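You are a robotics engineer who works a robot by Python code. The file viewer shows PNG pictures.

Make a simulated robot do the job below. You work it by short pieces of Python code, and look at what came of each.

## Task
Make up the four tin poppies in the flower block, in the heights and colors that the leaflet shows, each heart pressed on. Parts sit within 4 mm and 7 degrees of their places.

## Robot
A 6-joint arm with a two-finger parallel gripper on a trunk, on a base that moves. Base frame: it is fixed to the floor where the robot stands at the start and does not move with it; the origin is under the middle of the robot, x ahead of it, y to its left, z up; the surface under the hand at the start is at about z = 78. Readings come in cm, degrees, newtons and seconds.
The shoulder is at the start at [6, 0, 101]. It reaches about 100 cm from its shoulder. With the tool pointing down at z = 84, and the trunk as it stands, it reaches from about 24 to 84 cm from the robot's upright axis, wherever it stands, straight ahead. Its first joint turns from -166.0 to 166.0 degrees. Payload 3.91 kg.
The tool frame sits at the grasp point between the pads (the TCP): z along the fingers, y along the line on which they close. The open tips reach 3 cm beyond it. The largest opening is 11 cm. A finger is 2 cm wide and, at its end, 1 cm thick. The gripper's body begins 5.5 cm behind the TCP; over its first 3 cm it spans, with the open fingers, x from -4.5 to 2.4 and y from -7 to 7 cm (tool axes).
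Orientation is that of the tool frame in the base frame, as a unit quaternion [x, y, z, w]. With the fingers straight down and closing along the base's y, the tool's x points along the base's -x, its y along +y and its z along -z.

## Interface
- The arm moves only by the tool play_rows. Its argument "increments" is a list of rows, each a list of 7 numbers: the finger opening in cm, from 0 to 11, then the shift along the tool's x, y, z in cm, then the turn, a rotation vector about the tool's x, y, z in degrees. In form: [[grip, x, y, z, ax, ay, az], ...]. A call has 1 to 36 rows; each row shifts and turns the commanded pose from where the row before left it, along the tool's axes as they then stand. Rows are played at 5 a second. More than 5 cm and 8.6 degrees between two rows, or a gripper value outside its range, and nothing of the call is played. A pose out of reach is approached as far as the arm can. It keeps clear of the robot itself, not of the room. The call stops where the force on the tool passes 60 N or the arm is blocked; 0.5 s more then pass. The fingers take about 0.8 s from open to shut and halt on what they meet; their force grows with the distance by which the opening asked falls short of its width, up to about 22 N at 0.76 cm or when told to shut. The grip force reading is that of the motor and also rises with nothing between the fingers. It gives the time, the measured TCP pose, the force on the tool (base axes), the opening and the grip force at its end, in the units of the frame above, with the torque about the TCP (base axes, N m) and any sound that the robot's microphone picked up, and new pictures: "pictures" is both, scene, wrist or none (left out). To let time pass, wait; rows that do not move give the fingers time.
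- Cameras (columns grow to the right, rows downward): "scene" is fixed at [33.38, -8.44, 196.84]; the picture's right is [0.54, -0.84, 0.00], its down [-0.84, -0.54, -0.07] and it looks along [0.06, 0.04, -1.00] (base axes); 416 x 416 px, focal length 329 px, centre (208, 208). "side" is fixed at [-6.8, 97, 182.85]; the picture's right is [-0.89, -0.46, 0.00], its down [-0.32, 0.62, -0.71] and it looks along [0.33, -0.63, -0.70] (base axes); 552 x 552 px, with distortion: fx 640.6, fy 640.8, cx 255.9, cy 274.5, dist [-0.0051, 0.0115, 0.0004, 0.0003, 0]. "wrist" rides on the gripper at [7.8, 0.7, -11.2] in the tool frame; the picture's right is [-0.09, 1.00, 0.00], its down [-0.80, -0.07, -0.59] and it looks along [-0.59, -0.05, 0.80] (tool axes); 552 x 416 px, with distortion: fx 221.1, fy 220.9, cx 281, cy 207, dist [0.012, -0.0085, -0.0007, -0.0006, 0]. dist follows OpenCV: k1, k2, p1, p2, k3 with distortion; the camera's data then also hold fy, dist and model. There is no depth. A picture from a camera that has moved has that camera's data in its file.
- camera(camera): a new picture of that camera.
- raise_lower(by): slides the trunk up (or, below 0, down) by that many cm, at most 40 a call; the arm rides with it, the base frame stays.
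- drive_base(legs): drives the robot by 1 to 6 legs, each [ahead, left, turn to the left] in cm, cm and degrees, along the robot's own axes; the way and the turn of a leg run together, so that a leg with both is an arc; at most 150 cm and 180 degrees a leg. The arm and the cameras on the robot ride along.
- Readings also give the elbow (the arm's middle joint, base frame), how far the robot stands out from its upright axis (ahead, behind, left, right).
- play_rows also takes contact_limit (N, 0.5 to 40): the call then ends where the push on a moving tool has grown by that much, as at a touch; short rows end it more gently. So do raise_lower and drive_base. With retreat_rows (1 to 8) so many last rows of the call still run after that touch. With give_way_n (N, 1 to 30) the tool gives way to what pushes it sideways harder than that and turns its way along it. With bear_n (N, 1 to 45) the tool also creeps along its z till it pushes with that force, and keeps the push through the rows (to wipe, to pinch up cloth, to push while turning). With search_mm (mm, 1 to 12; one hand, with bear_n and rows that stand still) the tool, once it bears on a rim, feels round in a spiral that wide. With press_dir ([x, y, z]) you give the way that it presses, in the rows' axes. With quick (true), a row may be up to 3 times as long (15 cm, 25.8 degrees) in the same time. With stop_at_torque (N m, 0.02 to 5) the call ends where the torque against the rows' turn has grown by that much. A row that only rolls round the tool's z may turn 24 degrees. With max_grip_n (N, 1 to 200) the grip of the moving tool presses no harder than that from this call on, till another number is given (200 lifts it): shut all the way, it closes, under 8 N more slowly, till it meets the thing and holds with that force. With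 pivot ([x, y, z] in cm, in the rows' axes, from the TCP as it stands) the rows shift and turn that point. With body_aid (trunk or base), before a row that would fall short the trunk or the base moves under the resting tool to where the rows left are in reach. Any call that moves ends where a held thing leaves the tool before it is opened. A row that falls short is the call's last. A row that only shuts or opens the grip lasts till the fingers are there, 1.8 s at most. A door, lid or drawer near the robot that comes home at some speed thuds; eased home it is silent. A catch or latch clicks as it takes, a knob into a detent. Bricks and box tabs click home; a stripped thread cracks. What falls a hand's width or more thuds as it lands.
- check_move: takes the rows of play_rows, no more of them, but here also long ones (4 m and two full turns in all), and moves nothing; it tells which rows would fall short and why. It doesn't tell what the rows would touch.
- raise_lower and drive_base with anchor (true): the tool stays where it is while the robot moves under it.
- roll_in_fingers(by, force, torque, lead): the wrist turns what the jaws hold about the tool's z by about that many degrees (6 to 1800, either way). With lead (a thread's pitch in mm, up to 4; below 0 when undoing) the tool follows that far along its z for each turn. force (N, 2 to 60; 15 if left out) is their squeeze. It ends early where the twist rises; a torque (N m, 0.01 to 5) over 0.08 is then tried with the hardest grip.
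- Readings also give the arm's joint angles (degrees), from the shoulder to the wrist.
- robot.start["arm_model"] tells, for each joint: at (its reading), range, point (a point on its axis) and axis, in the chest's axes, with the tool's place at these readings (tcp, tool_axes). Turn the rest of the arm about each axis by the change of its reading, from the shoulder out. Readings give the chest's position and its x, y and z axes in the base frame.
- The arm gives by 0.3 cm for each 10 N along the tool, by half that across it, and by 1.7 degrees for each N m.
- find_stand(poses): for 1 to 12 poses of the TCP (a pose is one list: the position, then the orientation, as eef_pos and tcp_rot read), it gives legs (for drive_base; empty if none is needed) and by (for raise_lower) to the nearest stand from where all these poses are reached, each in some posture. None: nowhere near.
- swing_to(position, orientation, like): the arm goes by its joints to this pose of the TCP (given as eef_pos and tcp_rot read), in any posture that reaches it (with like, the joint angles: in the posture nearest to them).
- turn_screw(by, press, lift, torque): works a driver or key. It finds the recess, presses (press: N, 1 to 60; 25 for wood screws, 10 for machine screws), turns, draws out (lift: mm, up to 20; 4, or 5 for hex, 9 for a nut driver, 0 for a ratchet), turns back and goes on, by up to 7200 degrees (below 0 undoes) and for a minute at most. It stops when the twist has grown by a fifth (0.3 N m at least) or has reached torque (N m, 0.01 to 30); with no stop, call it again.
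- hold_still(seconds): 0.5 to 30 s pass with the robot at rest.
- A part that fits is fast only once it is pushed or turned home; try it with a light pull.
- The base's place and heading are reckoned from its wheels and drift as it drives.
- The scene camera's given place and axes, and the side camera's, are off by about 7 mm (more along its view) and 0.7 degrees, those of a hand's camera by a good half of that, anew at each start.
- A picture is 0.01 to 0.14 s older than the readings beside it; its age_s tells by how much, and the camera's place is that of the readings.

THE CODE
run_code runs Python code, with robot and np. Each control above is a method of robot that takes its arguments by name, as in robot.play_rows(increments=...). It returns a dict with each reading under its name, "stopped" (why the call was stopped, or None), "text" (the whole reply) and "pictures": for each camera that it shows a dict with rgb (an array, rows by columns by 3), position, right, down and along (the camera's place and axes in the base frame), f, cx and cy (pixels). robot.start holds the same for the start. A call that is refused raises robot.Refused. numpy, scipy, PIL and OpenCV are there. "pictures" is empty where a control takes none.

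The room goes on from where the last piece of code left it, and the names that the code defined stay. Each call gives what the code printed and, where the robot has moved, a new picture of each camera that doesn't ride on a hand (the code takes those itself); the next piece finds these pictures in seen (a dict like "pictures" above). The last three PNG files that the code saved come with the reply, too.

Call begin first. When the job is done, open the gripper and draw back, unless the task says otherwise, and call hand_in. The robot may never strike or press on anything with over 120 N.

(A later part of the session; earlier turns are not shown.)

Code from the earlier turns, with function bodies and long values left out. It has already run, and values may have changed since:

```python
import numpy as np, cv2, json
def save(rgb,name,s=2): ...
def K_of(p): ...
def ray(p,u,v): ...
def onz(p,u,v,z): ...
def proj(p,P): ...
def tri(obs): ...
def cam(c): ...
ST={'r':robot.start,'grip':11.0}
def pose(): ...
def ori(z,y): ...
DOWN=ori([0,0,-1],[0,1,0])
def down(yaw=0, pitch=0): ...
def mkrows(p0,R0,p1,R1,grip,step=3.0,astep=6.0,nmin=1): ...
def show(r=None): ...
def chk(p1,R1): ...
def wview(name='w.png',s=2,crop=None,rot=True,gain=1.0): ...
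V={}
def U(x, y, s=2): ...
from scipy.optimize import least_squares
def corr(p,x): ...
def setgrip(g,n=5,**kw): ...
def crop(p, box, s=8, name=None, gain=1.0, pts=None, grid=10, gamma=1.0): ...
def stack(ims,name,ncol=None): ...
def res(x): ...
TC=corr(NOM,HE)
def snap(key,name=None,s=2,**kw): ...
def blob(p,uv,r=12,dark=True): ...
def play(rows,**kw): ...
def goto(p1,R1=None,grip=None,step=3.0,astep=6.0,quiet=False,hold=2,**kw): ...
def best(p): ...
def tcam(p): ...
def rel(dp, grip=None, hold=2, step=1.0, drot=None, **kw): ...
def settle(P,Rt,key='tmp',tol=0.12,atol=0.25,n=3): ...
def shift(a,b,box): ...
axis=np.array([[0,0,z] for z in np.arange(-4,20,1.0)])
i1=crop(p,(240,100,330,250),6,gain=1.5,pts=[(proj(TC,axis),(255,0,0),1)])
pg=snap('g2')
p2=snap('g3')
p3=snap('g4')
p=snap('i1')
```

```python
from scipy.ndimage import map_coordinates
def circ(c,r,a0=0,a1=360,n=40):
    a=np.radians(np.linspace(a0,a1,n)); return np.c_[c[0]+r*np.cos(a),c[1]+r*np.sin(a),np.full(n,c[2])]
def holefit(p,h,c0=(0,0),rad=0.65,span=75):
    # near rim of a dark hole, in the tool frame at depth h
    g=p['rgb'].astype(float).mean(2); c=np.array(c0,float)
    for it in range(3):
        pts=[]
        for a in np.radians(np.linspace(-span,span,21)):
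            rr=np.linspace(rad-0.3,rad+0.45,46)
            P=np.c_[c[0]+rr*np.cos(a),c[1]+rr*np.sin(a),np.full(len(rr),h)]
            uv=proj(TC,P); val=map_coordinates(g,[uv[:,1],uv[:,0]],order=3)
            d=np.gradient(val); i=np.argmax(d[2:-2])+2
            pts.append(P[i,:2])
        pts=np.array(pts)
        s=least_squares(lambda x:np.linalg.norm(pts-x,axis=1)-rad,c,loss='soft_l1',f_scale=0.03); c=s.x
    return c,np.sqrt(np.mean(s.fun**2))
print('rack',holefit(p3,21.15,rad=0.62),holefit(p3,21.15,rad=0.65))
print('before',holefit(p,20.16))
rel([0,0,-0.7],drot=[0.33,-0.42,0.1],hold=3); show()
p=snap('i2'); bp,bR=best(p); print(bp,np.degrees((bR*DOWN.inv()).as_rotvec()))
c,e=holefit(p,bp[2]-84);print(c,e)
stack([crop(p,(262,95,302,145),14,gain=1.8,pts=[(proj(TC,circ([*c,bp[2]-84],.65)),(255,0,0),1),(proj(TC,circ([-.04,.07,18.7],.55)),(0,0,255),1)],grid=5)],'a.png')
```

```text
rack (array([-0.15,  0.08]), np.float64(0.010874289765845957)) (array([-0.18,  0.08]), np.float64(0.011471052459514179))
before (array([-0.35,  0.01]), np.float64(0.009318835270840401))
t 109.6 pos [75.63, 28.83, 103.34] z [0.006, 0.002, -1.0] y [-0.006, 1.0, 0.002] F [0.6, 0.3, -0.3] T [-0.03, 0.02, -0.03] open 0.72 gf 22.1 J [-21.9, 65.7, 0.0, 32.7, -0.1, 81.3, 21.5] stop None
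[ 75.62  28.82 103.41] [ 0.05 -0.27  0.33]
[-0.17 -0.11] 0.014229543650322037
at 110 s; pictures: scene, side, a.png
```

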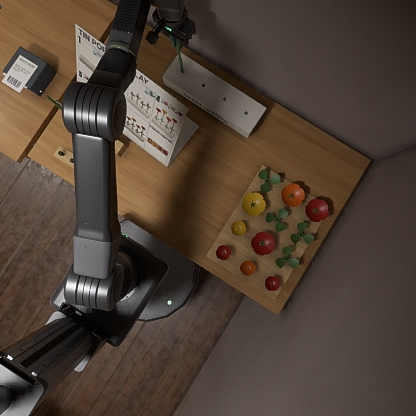

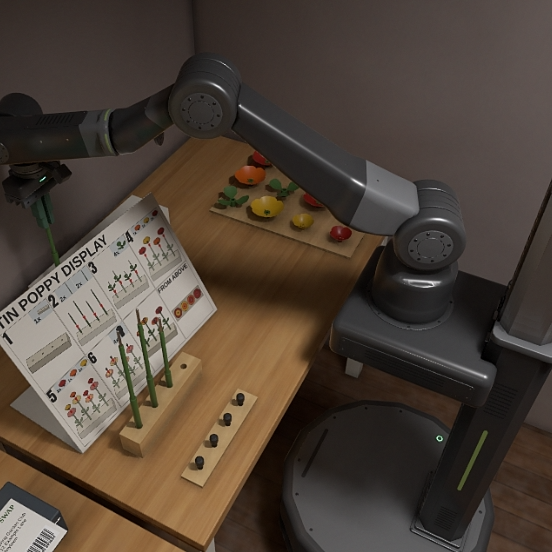

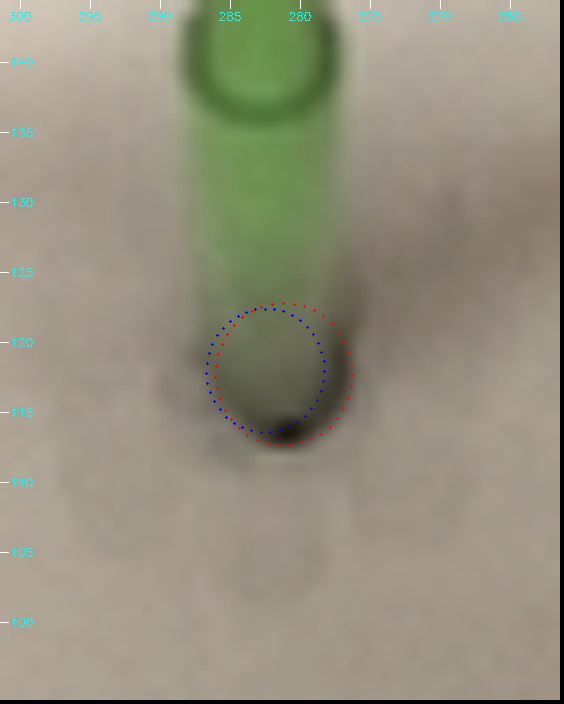

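```python
def trel(d,grip=None,hold=2,n=1,**kw):
    g=float(ST['grip'] if grip is None else grip)
    return play([[g]+[float(x)/n for x in d]+[0,0,0]]*n+[[g,0,0,0,0,0,0]]*hold,**kw)
trel([0,-0.18,0],hold=3)
p=snap('i3'); bp,bR=best(p); c,e=holefit(p,bp[2]-84);print(bp,c,e)
r=rel([0,0,-2.0],step=0.25,contact_limit=3); show()
p4=snap('i4')
stack([crop(q,(262,95,302,145),14,gain=1.8,grid=5) for q in (p,p4)],'a.png')
```

```text
[ 75.6   28.65 103.39] [-0.14  0.04] 0.009870988170657893
t 112.7 pos [75.52, 28.58, 101.46] z [0.004, 0.002, -1.0] y [-0.006, 1.0, 0.002] F [0.0, -0.2, -0.5] T [0.0, 0.0, 0.0] open 0.72 gf 22.2 J [-21.7, 66.7, 0.0, 33.9, 0.0, 79.1, 21.4] stop None
at 113 s; pictures: scene, side, a.png
```

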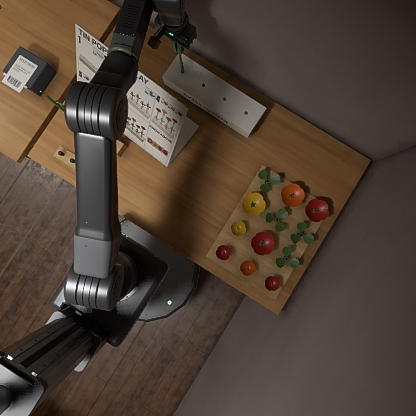

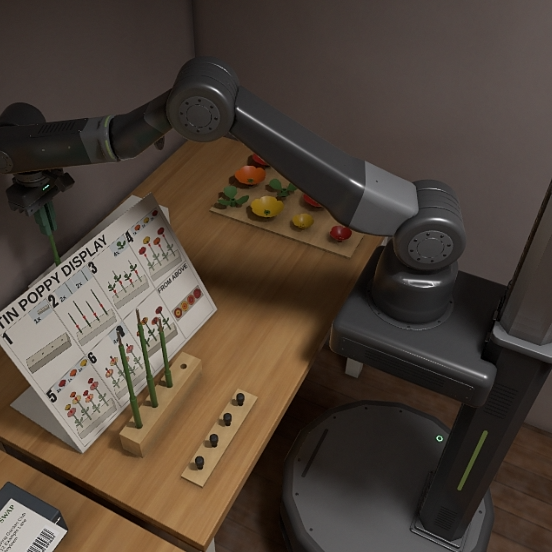

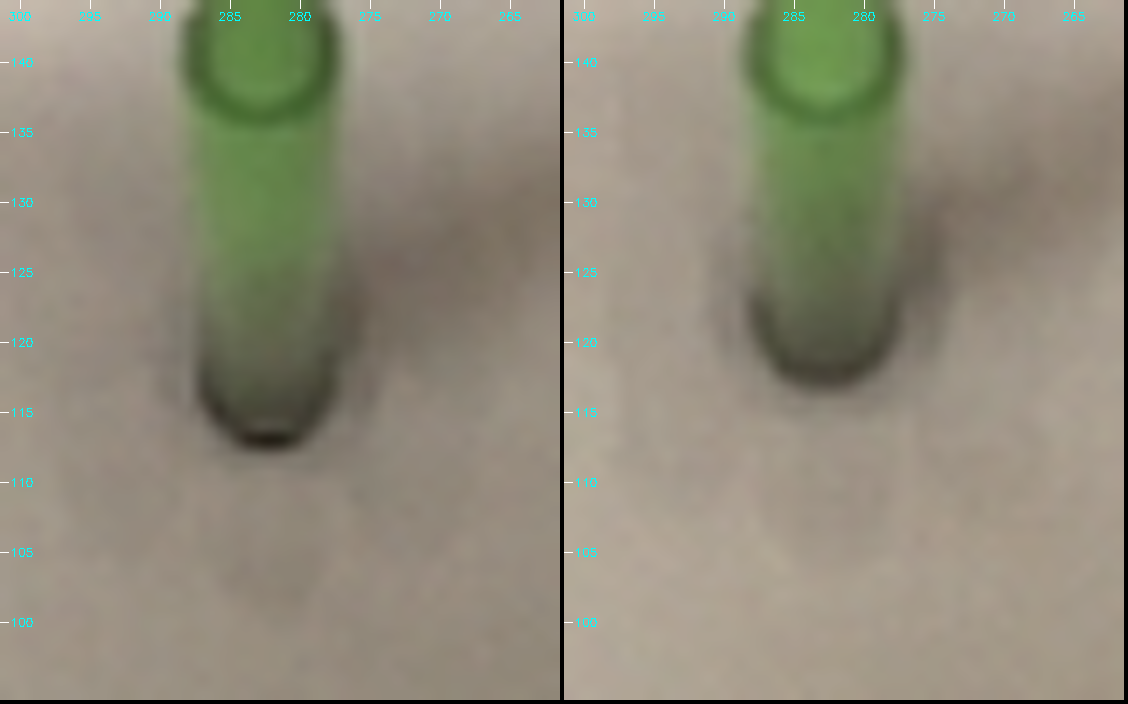

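```python
r=rel([0,0,-5.0],step=0.3,contact_limit=4); show(); print(r['text'])
p4=snap('i5')
stack([crop(p4,(250,95,315,235),6,gain=1.8,grid=10)],'a.png')
```

```text
t 115.5 pos [75.6, 28.54, 98.71] z [0.004, 0.002, -1.0] y [-0.006, 1.0, 0.002] F [-0.3, 0.3, 1.1] T [0.0, -0.06, 0.02] open 0.72 gf 21.9 J [-21.8, 68.4, 0.0, 34.8, -0.1, 76.6, 21.4] stop stopped in row 11: the force on the tool changed by as much as was asked; the commanded pose now lies on the row's line, as far along as the tool got
t: 115.5
eef_pos: [75.6, 28.54, 98.71]
tcp_rot: [-0.003, 1.0, 0.001, 0.002]
force: [-0.3, 0.3, 1.1]
torque: [0.0, -0.06, 0.02]
opening: 0.72
gripper_force: 21.9
joint angles: [-21.8, 68.4, 0.0, 34.8, -0.1, 76.6, 21.4]
elbow: [41.47, 21.67, 132.35]
joints allow a turn about the tool's z of: [150.0, -190.0]
trunk travel left (down, up): [-53.5, 0.5]
robot x, y, heading: [0.27, 7.65, -0.1]
stands out: [80.2, 28.0, 31.6, 28.0]
chest position: [0.14, 7.85, 112.04]
chest axes: [[1.0, 0.0005, -0.002], [-0.0005, 1.0, -0.0009], [0.002, 0.0009, 1.0]]
stopped in row 11: the force on the tool changed by as much as was asked; the commanded pose now lies on the row's line, as far along as the tool got
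at 116 s; pictures: scene, side, a.png
```

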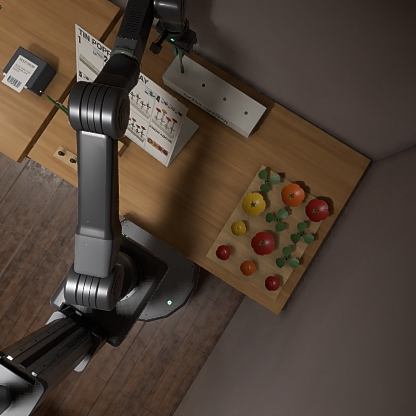

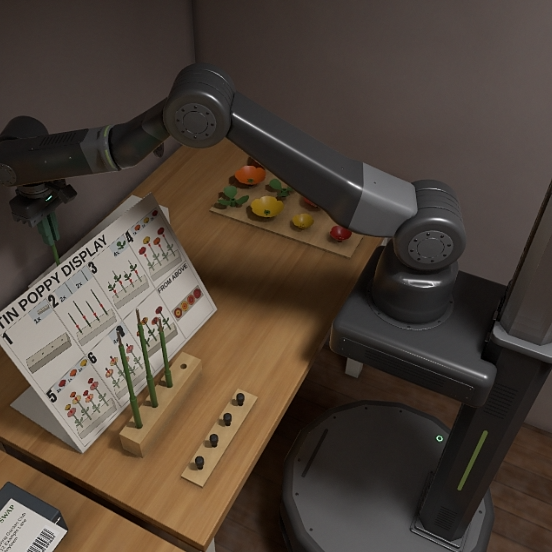

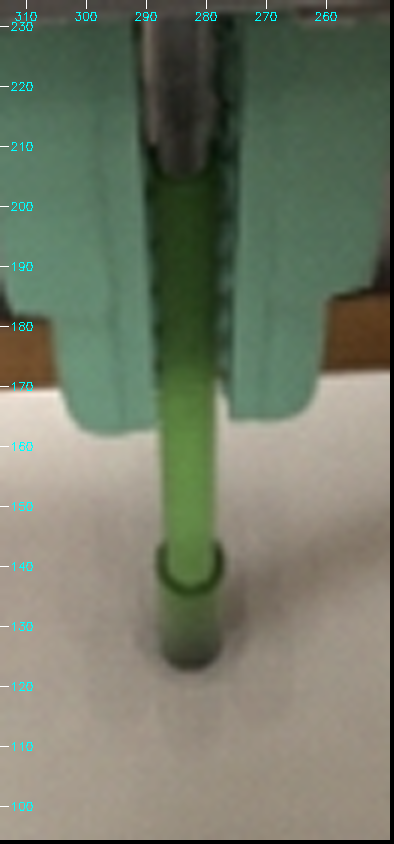

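```python
r=rel([0,0,-0.8],step=0.1,contact_limit=10); show(); print(r['text'].splitlines()[-1])
r=robot.hold_still(seconds=0.6); ST['r']=r; show()
p5=snap('i6')
setgrip(2.5,5); show()
p6=snap('i7')
rel([0,0,9],step=2); show()
p7=snap('i8')
stack([crop(q,(250,95,315,235),6,gain=1.8,grid=10,pts=[(proj(TC,axis),(255,0,0),1)]) for q in (p5,p6,p7)],'a.png')
```

```text
t 117.4 pos [75.62, 28.59, 98.7] z [0.004, 0.0, -1.0] y [-0.006, 1.0, -0.0] F [-0.4, -0.1, 0.5] T [-0.04, -0.01, 0.0] open 0.72 gf 21.7 J [-21.8, 68.4, 0.0, 34.7, -0.1, 76.7, 21.5] stop stopped in row 7: the force on the tool changed by as much as was asked; the commanded pose now lies on the row's line, as far along as the tool got
stopped in row 7: the force on the tool changed by as much as was asked; the commanded pose now lies on the row's line, as far along as the tool got
t 118.0 pos [75.61, 28.59, 98.71] z [0.004, 0.002, -1.0] y [-0.006, 1.0, 0.002] F [-0.7, 0.9, -0.2] T [-0.02, 0.01, -0.01] open 0.72 gf 21.8 J [-21.8, 68.4, 0.0, 34.8, -0.1, 76.6, 21.4] stop None
t 119.6 pos [75.57, 28.55, 98.7] z [-0.004, 0.006, -1.0] y [-0.006, 1.0, 0.006] F [-0.9, 0.7, 0.5] T [0.0, -0.01, 0.02] open 2.49 gf 0.0 J [-21.6, 68.4, 0.0, 34.6, 0.4, 76.9, 21.2] stop None
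t 121.1 pos [75.61, 28.66, 107.7] z [-0.004, 0.006, -1.0] y [-0.006, 1.0, 0.006] F [0.1, -1.5, 0.3] T [0.01, 0.0, -0.01] open 2.49 gf 0.1 J [-21.7, 64.0, 0.0, 29.2, 0.4, 86.7, 21.3] stop None
at 121 s; pictures: scene, side, a.png
```

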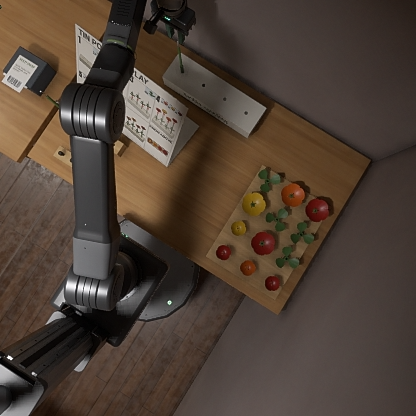

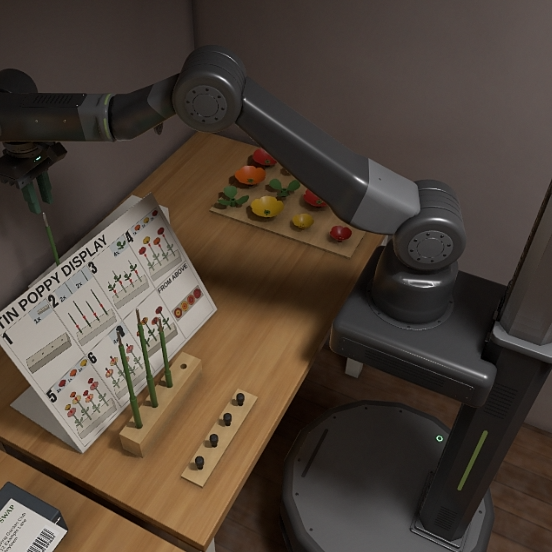

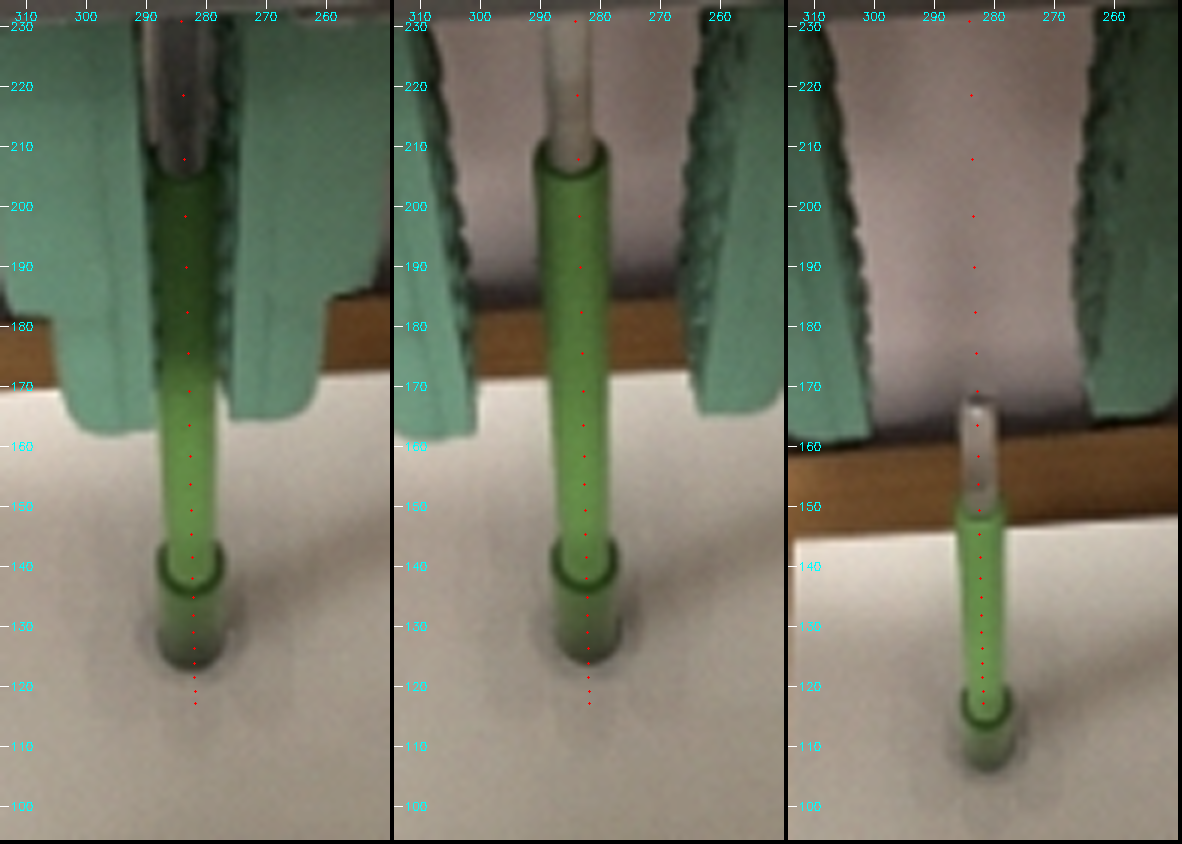

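```python
def oerr(p,Rt=DOWN): return np.degrees((best(p)[1]*Rt.inv()).as_rotvec())
def stem_over(xy,ztip):
    goto([xy[0],xy[1],117],DOWN,grip=2.5,quiet=True)
    goto([xy[0],xy[1],ztip+4.6],DOWN,quiet=True)
    p=snap('tmp'); bp,bR=best(p); print('over',bp,oerr(p))
    goto([xy[0],xy[1],ztip-4.0],DOWN,step=1.5,contact_limit=4)
    q=snap('g1'); print('down',best(q)[0],oerr(q))
    ax=np.array([[0,0,z] for z in np.arange(-4,26,1.0)])
    stack([crop(a,(240,90,330,240),6,gain=1.5,pts=[(proj(TC,ax),(255,0,0),1)]) for a in (p,q)],'a.png')
goto([73,24,117],DOWN,quiet=True)
stem_over([40.68,45.24],108.95)
```

```text
over [ 40.59  45.31 113.52] [-0.23 -0.14 -0.13]
t 130.7 pos [40.76, 45.28, 104.9] z [0.002, 0.004, -1.0] y [-0.008, 1.0, 0.004] F [-0.6, 0.1, 0.0] T [0.0, 0.01, -0.02] open 2.49 gf 0.1 J [-54.4, 38.1, 0.0, 84.1, 0.2, 57.3, 53.9] stop None
down [ 40.66  45.27 104.9 ] [ 0.29 -0.13  0.42]
at 131 s; pictures: scene, side, a.png
```

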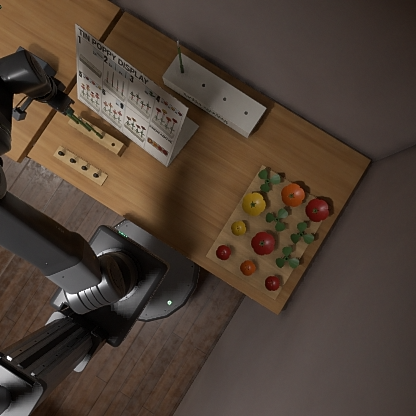

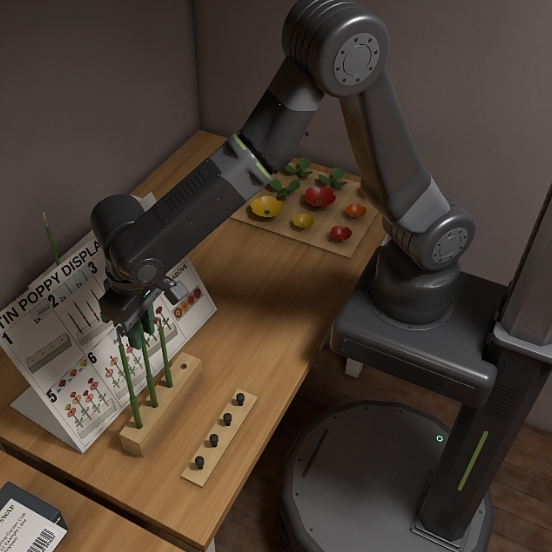

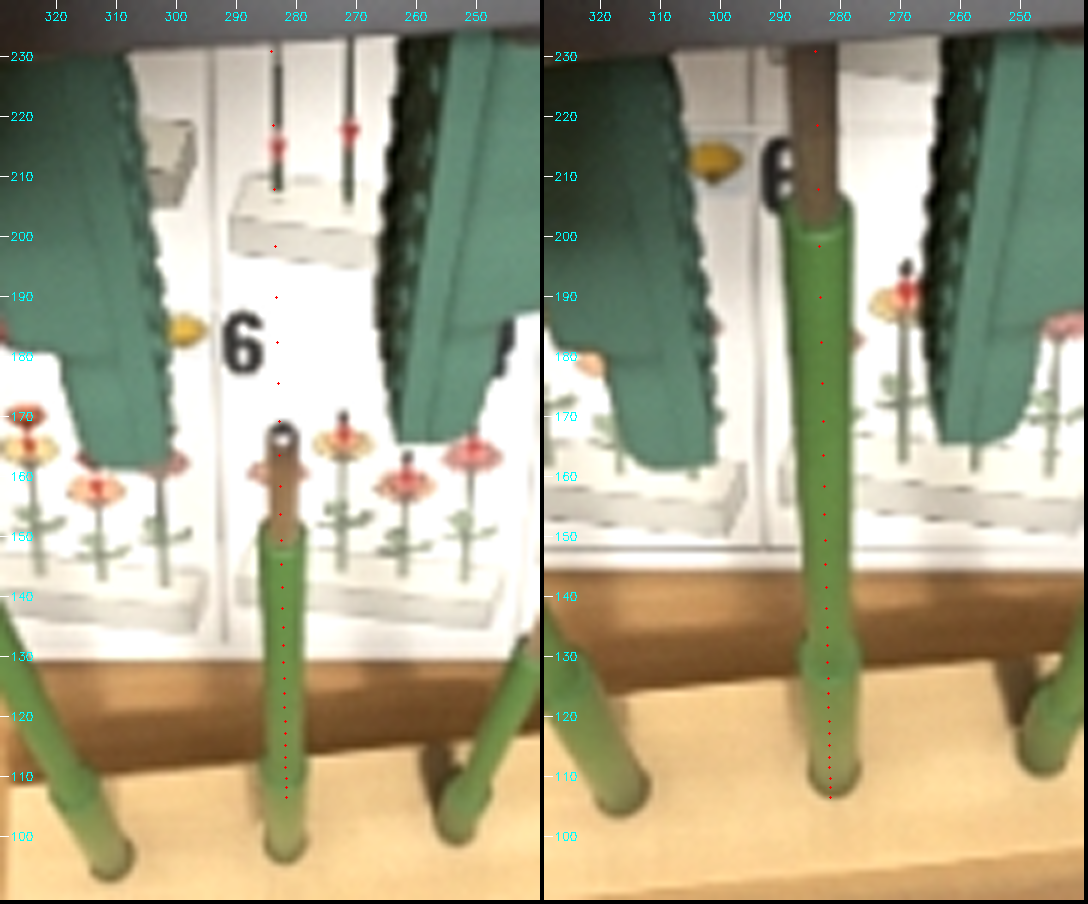

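```python
def stem_take():
    setgrip(1.2,3); setgrip(0,6); z0=best(snap('tmp'))[0][2]; show()
    r=rel([0,0,5.5],contact_limit=6,step=1.0); show()
    assert not r['stopped']
    p=snap('rk'); h=best(p)[0][2]-83.0
    c,e=holefit(p,h,rad=0.635); print('rack ref',c,e,'L',z0-79)
    return p,c,z0-79
def stem_carry(hole,L):
    p0,_=pose()
    zc=max(L+90.5,113)
    goto([p0[0],p0[1],zc],DOWN,quiet=True)
    goto([35.5,p0[1],zc],DOWN,quiet=True)
    goto([35.5,7,zc],DOWN,quiet=True)
    if hole[1]>7: goto([hole[0],7,zc],DOWN,quiet=True)
    else: goto([60,hole[1],zc],DOWN,quiet=True)
    goto([hole[0],hole[1],zc],DOWN,quiet=True)
    goto([hole[0],hole[1],84+L+1.5],DOWN,step=1.5,contact_limit=4)
    p=snap('i1'); bp,bR=best(p); c,e=holefit(p,bp[2]-84); print(bp,oerr(p),c,e)
    return p
H={1:np.array([75.63,28.63,84]),2:np.array([75.43,19.64,84]),3:np.array([75.22,10.63,84]),4:np.array([75.0,1.61,84])}
prk,cref,L=stem_take()
p=stem_carry(H[2],L)
stack([crop(q,(262,85,302,135),14,gain=g,grid=5) for q,g in ((prk,1.3),(p,1.8))],'a.png')
```

```text
t 133.6 pos [40.73, 45.32, 105.04] z [-0.0, 0.002, -1.0] y [-0.008, 1.0, 0.002] F [0.2, -1.6, 0.1] T [-0.07, 0.03, -0.01] open 0.7 gf 21.5 J [-54.4, 38.1, 0.0, 84.0, 0.1, 57.7, 54.0] stop None
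t 136.4 pos [40.67, 45.22, 110.45] z [-0.0, 0.004, -1.0] y [-0.008, 1.0, 0.004] F [-0.1, -0.5, -0.8] T [0.03, 0.03, 0.01] open 0.7 gf 21.8 J [-54.4, 33.8, 0.0, 80.8, 0.1, 65.2, 53.9] stop None
rack ref [ 0.02 -0.01] 0.01447746592224264 L 26.005676617543003
t 151.3 pos [75.45, 19.45, 111.46] z [-0.002, 0.002, -1.0] y [0.002, 1.0, 0.002] F [-0.2, -1.1, -0.7] T [0.03, 0.03, 0.02] open 0.7 gf 22.0 J [-14.8, 58.7, 0.0, 33.6, 0.2, 87.6, 14.9] stop None
[ 75.48  19.51 111.48] [ 0.11  0.12 -0.08] [-0.09  0.04] 0.14879292535804964
at 151 s; pictures: scene, side, a.png
```

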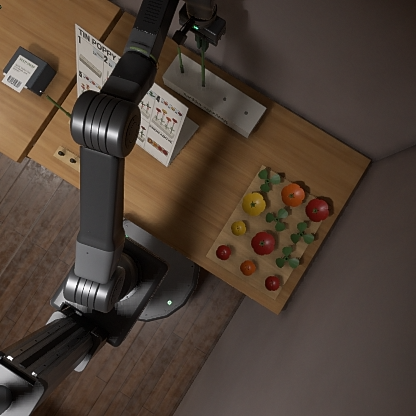

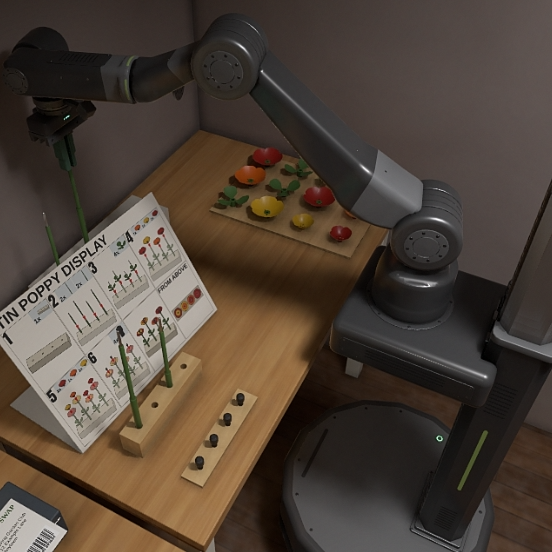

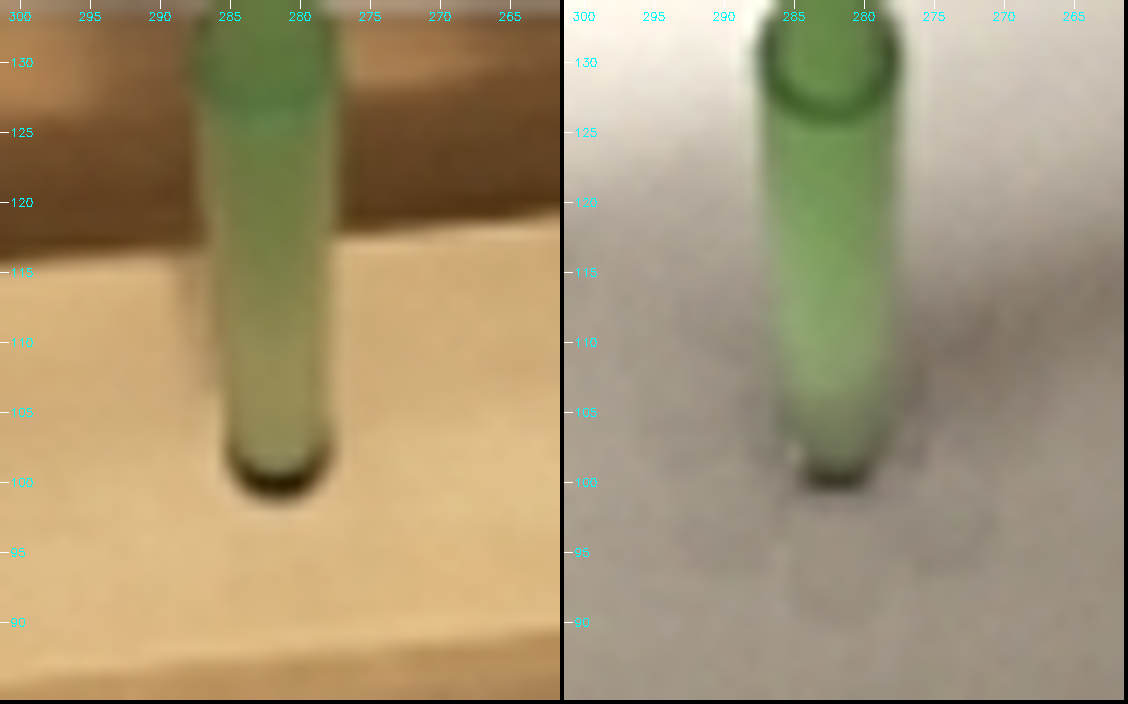

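```python
def stem_insert(cref,L):
    trel([-0.6,0,0],hold=3)
    p=snap('i2'); bp,bR=best(p); c,e=holefit(p,bp[2]-84,c0=(cref[0]+0.55,cref[1])); print('uncovered',c,e)
    assert e<0.05
    trel([c[0]-cref[0],c[1]-cref[1],0],hold=3)
    q=snap('i3'); bp,bR=best(q); c,e=holefit(q,bp[2]-84,c0=cref); print('aligned',bp,c,e)
    r=rel([0,0,-(bp[2]-L-84)-1.0],step=0.25,contact_limit=3); show()
    q2=snap('i4')
    v=int(proj(TC,[0,0,L])[1])
    stack([crop(a,(266,v-15,298,v+30),12,gain=1.8,grid=5) for a in (p,q,q2)],'a.png')
    return r
r=stem_insert(cref,L)
```

```text
uncovered [0.47 0.02] 0.0080289751599697
aligned [ 75.61  19.62 111.51] [ 0.05 -0.04] 0.021741186974311006
t 155.9 pos [75.62, 19.51, 109.04] z [-0.002, -0.0, -1.0] y [-0.008, 1.0, 0.0] F [-0.6, -0.7, -1.0] T [-0.02, 0.0, 0.02] open 0.7 gf 22.1 J [-14.8, 59.9, 0.0, 35.4, 0.1, 84.7, 14.4] stop None
at 156 s; pictures: scene, side, a.png
```

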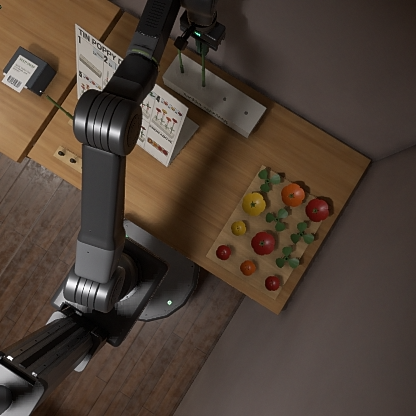

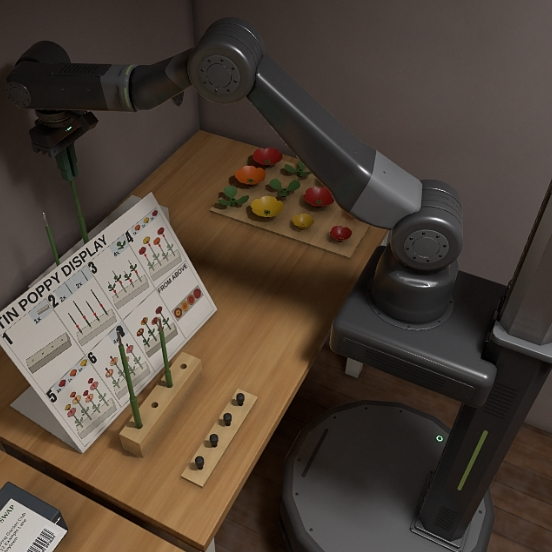

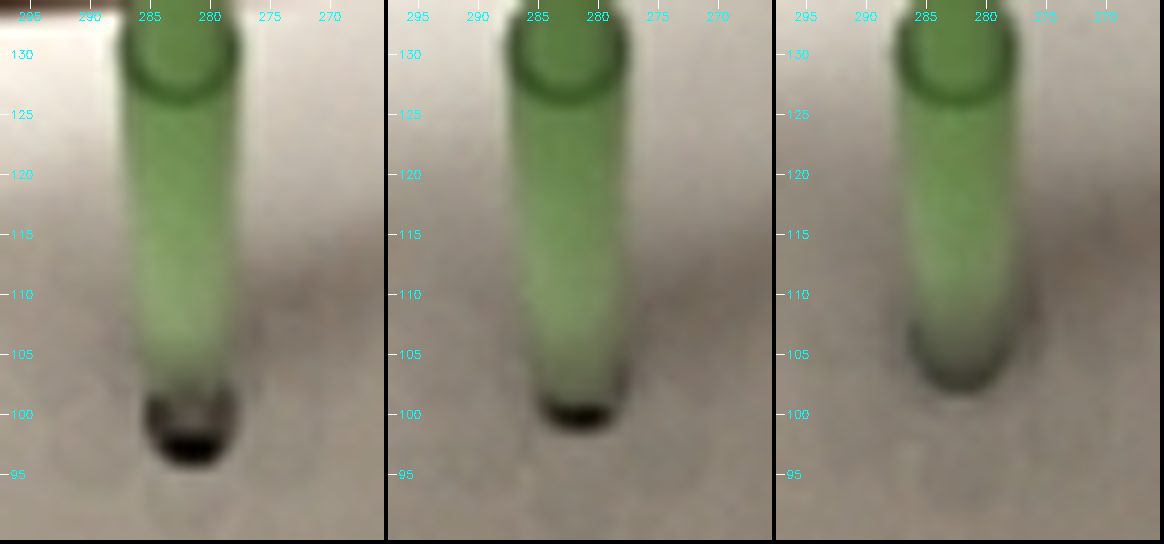

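```python
def stem_seat(L):
    r=rel([0,0,-4.0],step=0.3,contact_limit=4); show()
    z=best(snap('tmp'))[0][2]-L; print('bottom at',z)
    assert abs(z-80)<0.35
    setgrip(2.5,5); rel([0,0,9],step=2); show()
    return snap('after')
pa=stem_seat(L); V['st2']=pa
goto([73,19,118],DOWN,quiet=True)
stem_over([40.68,40.25],101.85)
```

```text
t 158.9 pos [75.69, 19.61, 106.07] z [-0.002, -0.0, -1.0] y [-0.008, 1.0, 0.0] F [-0.3, 0.2, 1.1] T [-0.01, 0.02, 0.0] open 0.7 gf 21.6 J [-14.8, 61.3, 0.0, 37.3, 0.1, 81.3, 14.4] stop stopped in row 12: the force on the tool changed by as much as was asked; the commanded pose now lies on the row's line, as far along as the tool got
bottom at 80.0452484854429
t 161.9 pos [75.62, 19.65, 115.1] z [-0.002, -0.0, -1.0] y [-0.008, 1.0, 0.0] F [0.0, -0.7, -0.2] T [0.01, -0.01, -0.06] open 2.48 gf 0.1 J [-14.9, 58.1, 0.0, 29.0, 0.1, 92.9, 14.5] stop None
over [ 40.81  40.12 106.56] [-0.03 -0.17 -0.08]
t 172.2 pos [40.67, 40.17, 97.86] z [0.002, 0.0, -1.0] y [0.0, 1.0, 0.0] F [0.0, -0.1, 0.3] T [0.01, 0.02, -0.01] open 2.48 gf 0.0 J [-51.0, 41.8, 0.0, 93.5, -0.2, 44.5, 51.3] stop None
down [40.61 40.17 97.83] [-0.02 -0.18 -0.03]
at 172 s; pictures: scene, side, a.png
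```

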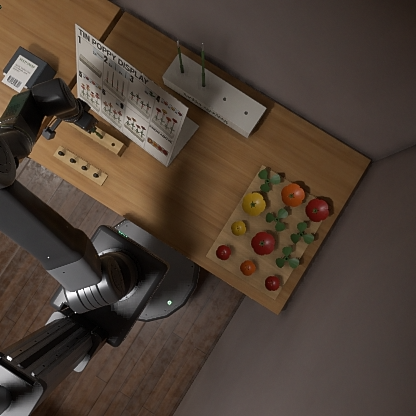

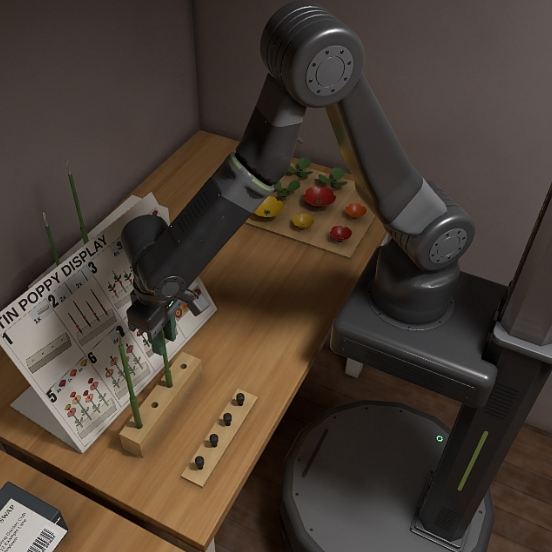

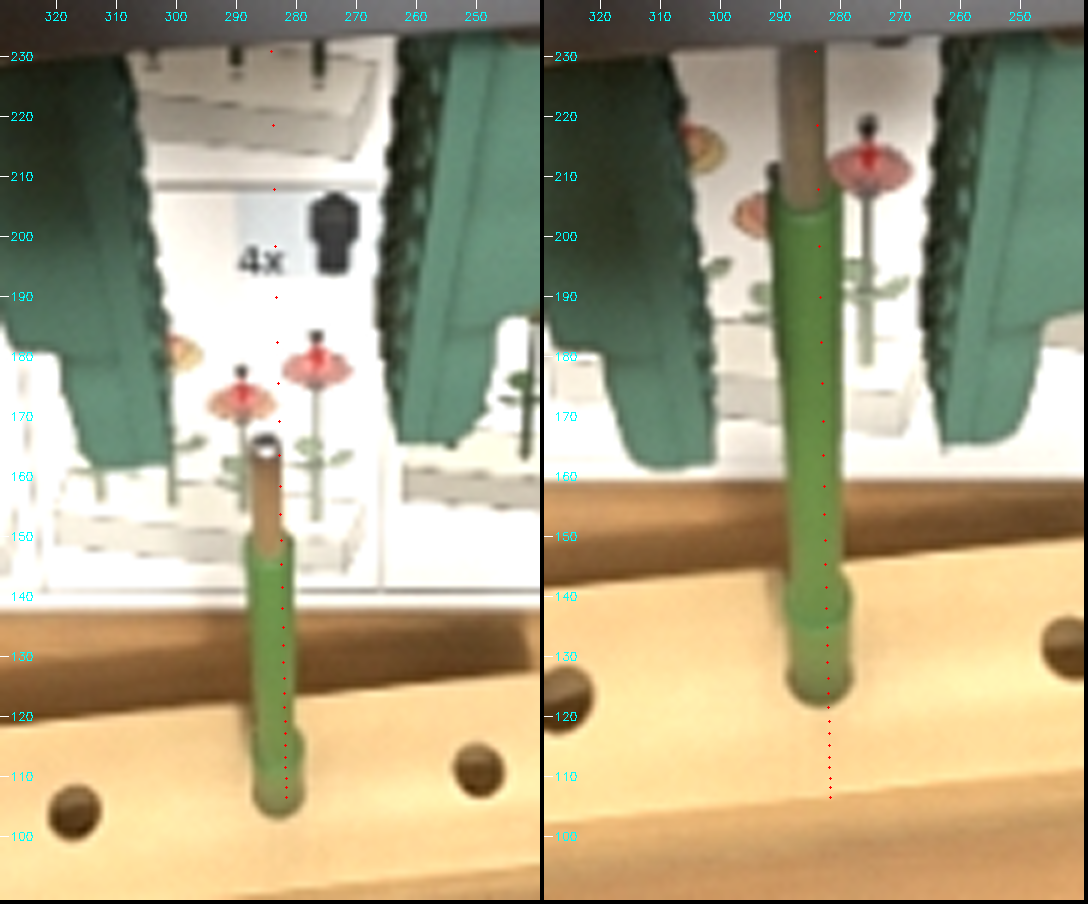

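```python
trel([0,0.13,0])
prk,cref,L=stem_take()
p=stem_carry(H[3],L)
r=stem_insert(cref,L)
```

```text
t 176.1 pos [40.68, 40.27, 97.9] z [0.004, -0.002, -1.0] y [0.0, 1.0, -0.002] F [-0.8, -0.4, 0.4] T [0.01, -0.02, -0.06] open 0.7 gf 21.8 J [-51.0, 41.9, 0.0, 93.3, -0.2, 44.7, 51.3] stop None
t 178.9 pos [40.64, 40.25, 103.2] z [0.002, -0.002, -1.0] y [0.0, 1.0, -0.002] F [-0.1, 1.3, -0.1] T [0.01, 0.03, -0.04] open 0.7 gf 22.1 J [-51.1, 36.1, 0.0, 91.3, -0.2, 52.5, 51.3] stop None
rack ref [-0.04  0.07] 0.0081321013929513 L 18.830782321101168
t 193.9 pos [75.15, 10.57, 104.46] z [0.0, -0.004, -1.0] y [0.0, 1.0, -0.004] F [-0.2, 1.5, -0.9] T [0.04, 0.01, 0.0] open 0.7 gf 22.3 J [-7.7, 59.8, 0.0, 43.0, -0.4, 77.1, 8.0] stop None
[ 75.15  10.6  104.47] [-0.26 -0.01 -0.07] [-0.15  0.23] 0.010831670757882028
uncovered [0.37 0.29] 0.010848274595642478
aligned [ 75.37  10.7  104.33] [0.08 0.07] 0.00943900353450006
t 198.3 pos [75.33, 10.75, 101.77] z [0.004, -0.004, -1.0] y [0.004, 1.0, -0.004] F [0.0, -1.2, -0.7] T [-0.05, -0.02, 0.01] open 0.7 gf 21.6 J [-7.8, 61.6, 0.0, 43.8, -0.3, 74.3, 8.1] stop None
at 198 s; pictures: scene, side, a.png
```

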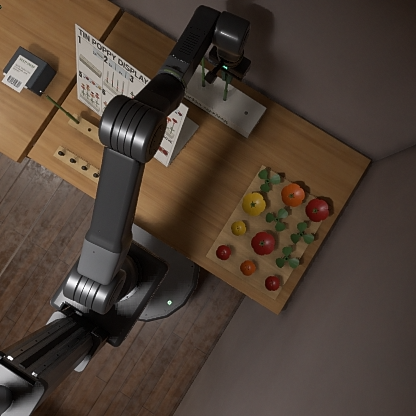

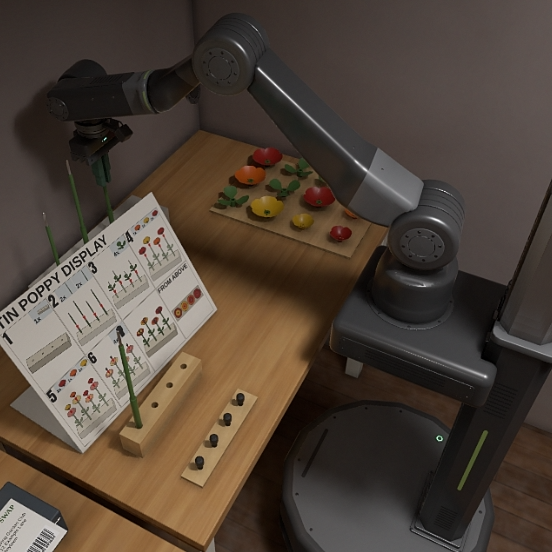

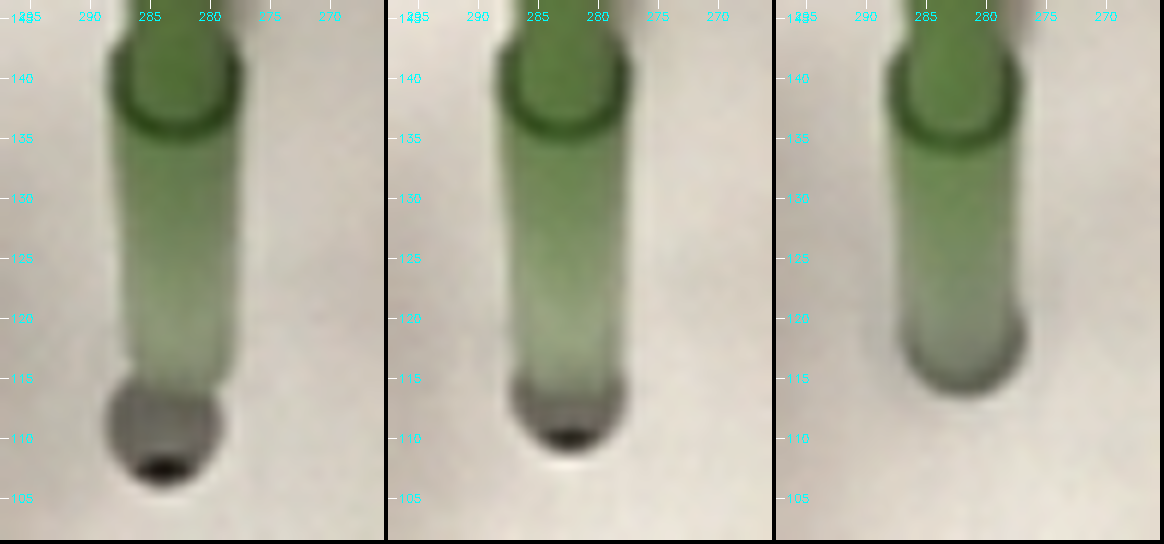

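```python
trel([0.08,-0.04,0])
pa=stem_seat(L); V['st3']=pa
goto([72,9,118],DOWN,quiet=True)
stem_over([40.68,50.22],108.95)
```

```text
t 202.1 pos [75.42, 10.63, 98.83] z [0.004, -0.002, -1.0] y [0.004, 1.0, -0.002] F [0.2, 0.3, -0.1] T [0.0, 0.02, 0.0] open 0.7 gf 21.8 J [-7.7, 63.5, 0.0, 45.0, -0.1, 71.2, 7.9] stop stopped in row 13: the force on the tool changed by as much as was asked; the commanded pose now lies on the row's line, as far along as the tool got
bottom at 80.01882066708532
t 205.3 pos [75.22, 10.68, 107.75] z [0.002, -0.002, -1.0] y [0.004, 1.0, -0.002] F [-0.1, 1.1, -0.3] T [0.02, -0.02, 0.0] open 2.51 gf 0.1 J [-7.8, 58.2, 0.0, 40.6, -0.1, 81.0, 8.0] stop None
over [ 40.76  50.21 113.51] [-0.09  0.08 -0.06]
t 216.6 pos [40.6, 50.17, 104.88] z [-0.002, -0.002, -1.0] y [0.002, 1.0, -0.002] F [-0.1, 0.6, 0.5] T [0.02, 0.02, 0.0] open 2.51 gf 0.0 J [-57.4, 42.0, 0.0, 76.9, 0.2, 61.1, 57.3] stop None
down [ 40.64  50.13 104.93] [-0.11  0.07 -0.02]
at 217 s; pictures: scene, side, a.png
```

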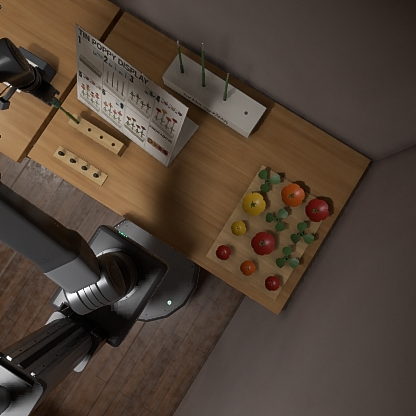

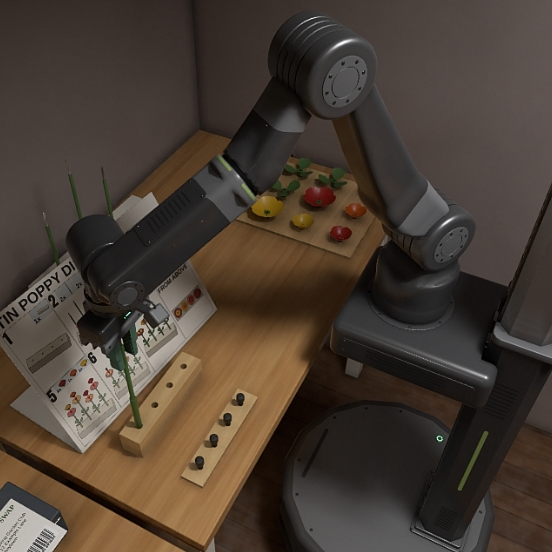

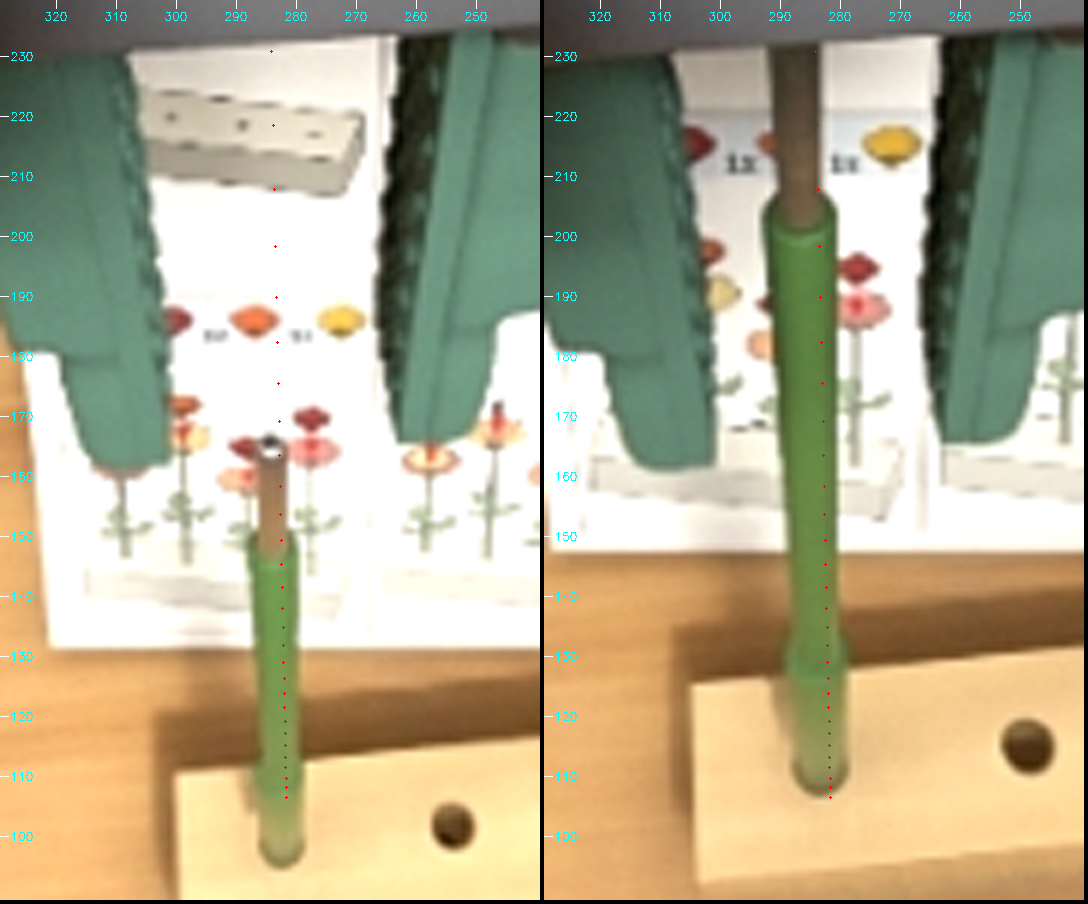

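```python
trel([0,0.18,0])
prk,cref,L=stem_take()
p=stem_carry(H[4],L)
r=stem_insert(cref,L)
```

```text
t 220.3 pos [40.71, 50.24, 104.79] z [0.004, 0.0, -1.0] y [0.0, 1.0, 0.0] F [-0.1, -0.4, -0.1] T [0.0, -0.01, 0.02] open 0.7 gf 22.1 J [-57.5, 42.1, 0.0, 76.8, -0.1, 60.8, 57.6] stop None
t 223.1 pos [40.64, 50.34, 110.39] z [0.004, 0.0, -1.0] y [0.0, 1.0, 0.0] F [-0.5, 0.6, 0.2] T [-0.02, 0.01, 0.0] open 0.7 gf 22.0 J [-57.6, 38.1, 0.0, 73.6, -0.1, 68.0, 57.6] stop None
rack ref [ 0.12 -0.06] 0.01253210197917197 L 25.87125638793158
t 236.7 pos [75.0, 1.47, 111.49] z [-0.002, 0.0, -1.0] y [0.0, 1.0, 0.0] F [0.7, 0.3, -1.6] T [0.04, -0.03, -0.02] open 0.7 gf 21.7 J [-0.1, 56.7, 0.0, 37.4, 0.0, 85.8, 0.2] stop None
[ 75.04   1.47 111.53] [-0.05  0.07  0.02] [-0.1   0.14] 0.032982384075389844
uncovered [0.37 0.25] 0.014468008816201881
aligned [ 75.29   1.74 111.61] [ 0.14 -0.1 ] 0.0102747525876854
t 241.3 pos [75.35, 1.79, 108.85] z [0.0, 0.002, -1.0] y [0.0, 1.0, 0.002] F [0.5, -0.2, -0.7] T [-0.19, 0.02, -0.02] open 0.74 gf 21.8 J [-0.3, 58.2, 0.0, 39.0, 0.1, 82.6, 0.3] stop None
at 241 s; pictures: scene, side, a.png
```

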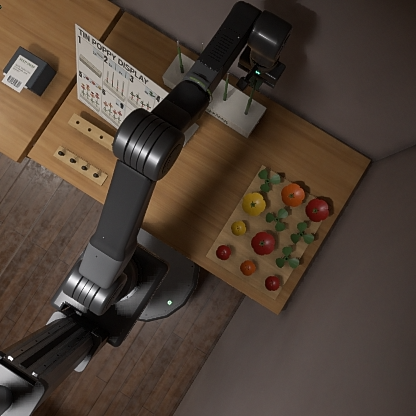

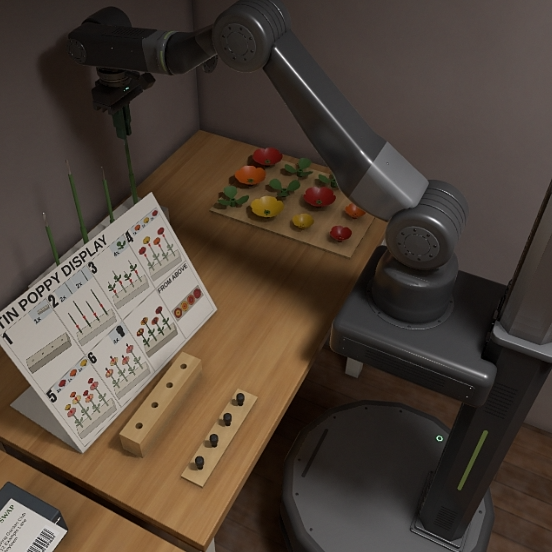

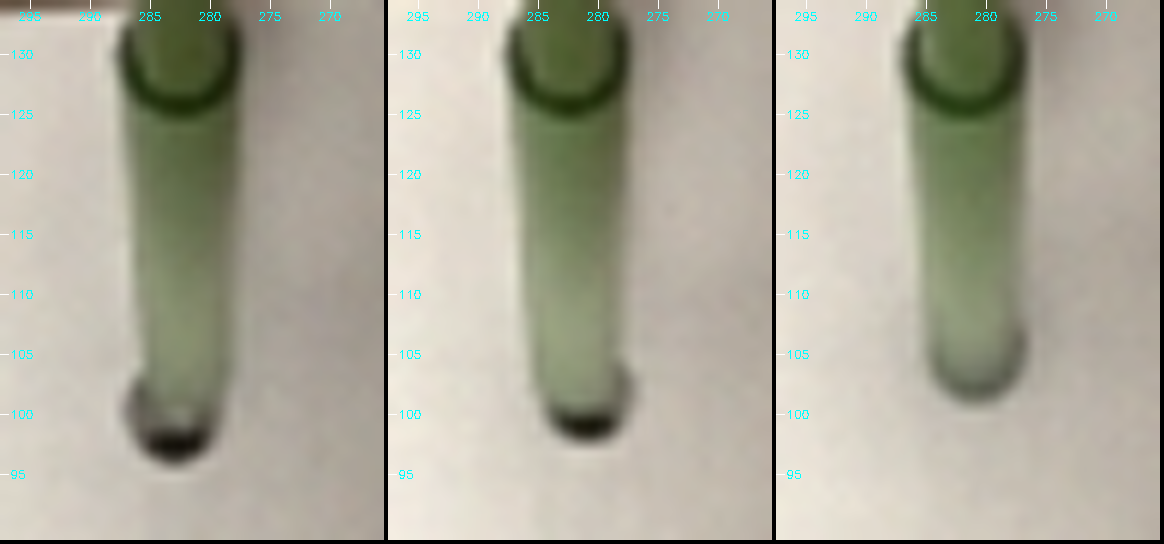

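```python
trel([0.08,-0.15,0]); show()
pa=stem_seat(L); V['st4']=pa
goto([75.2,10.6,116],DOWN,grip=11); snap('r1','w1.png')
goto([75.4,22,116],DOWN); snap('r2','w2.png')
goto([75.2,14,116],down(80)); snap('r3','w3.png')
```

```text
t 242.0 pos [75.3, 1.6, 108.68] z [0.002, 0.008, -1.0] y [-0.0, 1.0, 0.008] F [-0.1, -1.7, -0.7] T [-0.09, 0.0, 0.0] open 0.74 gf 22.3 J [-0.1, 58.1, 0.0, 39.2, 0.4, 82.6, 0.1] stop None
t 244.9 pos [75.32, 1.73, 106.0] z [-0.002, 0.004, -1.0] y [0.002, 1.0, 0.004] F [-0.5, -0.1, 1.3] T [-0.11, 0.01, 0.02] open 0.69 gf 22.3 J [-0.2, 59.5, 0.0, 40.9, 0.2, 79.5, 0.2] stop stopped in row 12: the force on the tool changed by as much as was asked; the commanded pose now lies on the row's line, as far along as the tool got
bottom at 80.16702766395402
t 248.4 pos [75.18, 1.65, 115.11] z [-0.004, 0.004, -1.0] y [0.002, 1.0, 0.004] F [0.2, -0.3, -0.6] T [0.0, -0.01, -0.03] open 2.48 gf 0.1 J [-0.2, 56.0, 0.0, 33.2, 0.2, 90.7, 0.2] stop None
t 249.6 pos [75.25, 10.72, 115.85] z [0.004, -0.006, -1.0] y [0.0, 1.0, -0.006] F [0.1, -0.5, 0.0] T [0.01, -0.01, -0.01] open 10.97 gf 0.1 J [-7.8, 55.4, 0.0, 33.2, -0.2, 91.2, 7.9] stop None
t 251.7 pos [75.36, 21.89, 116.15] z [-0.002, 0.004, -1.0] y [0.0, 1.0, 0.004] F [0.9, -0.2, -1.0] T [0.01, -0.01, -0.01] open 10.97 gf 0.0 J [-16.7, 58.3, 0.0, 27.1, 0.2, 94.6, 16.8] stop None
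t 255.2 pos [75.16, 13.96, 115.82] z [0.001, -0.002, -1.0] y [-0.984, 0.176, -0.002] F [-0.4, -0.6, -0.5] T [-0.03, 0.03, -0.03] open 10.97 gf 0.1 J [-10.4, 55.8, 0.0, 32.3, -0.1, 91.8, -69.4] stop None
at 255 s; pictures: scene, side, w1.png, w2.png, w3.png
```

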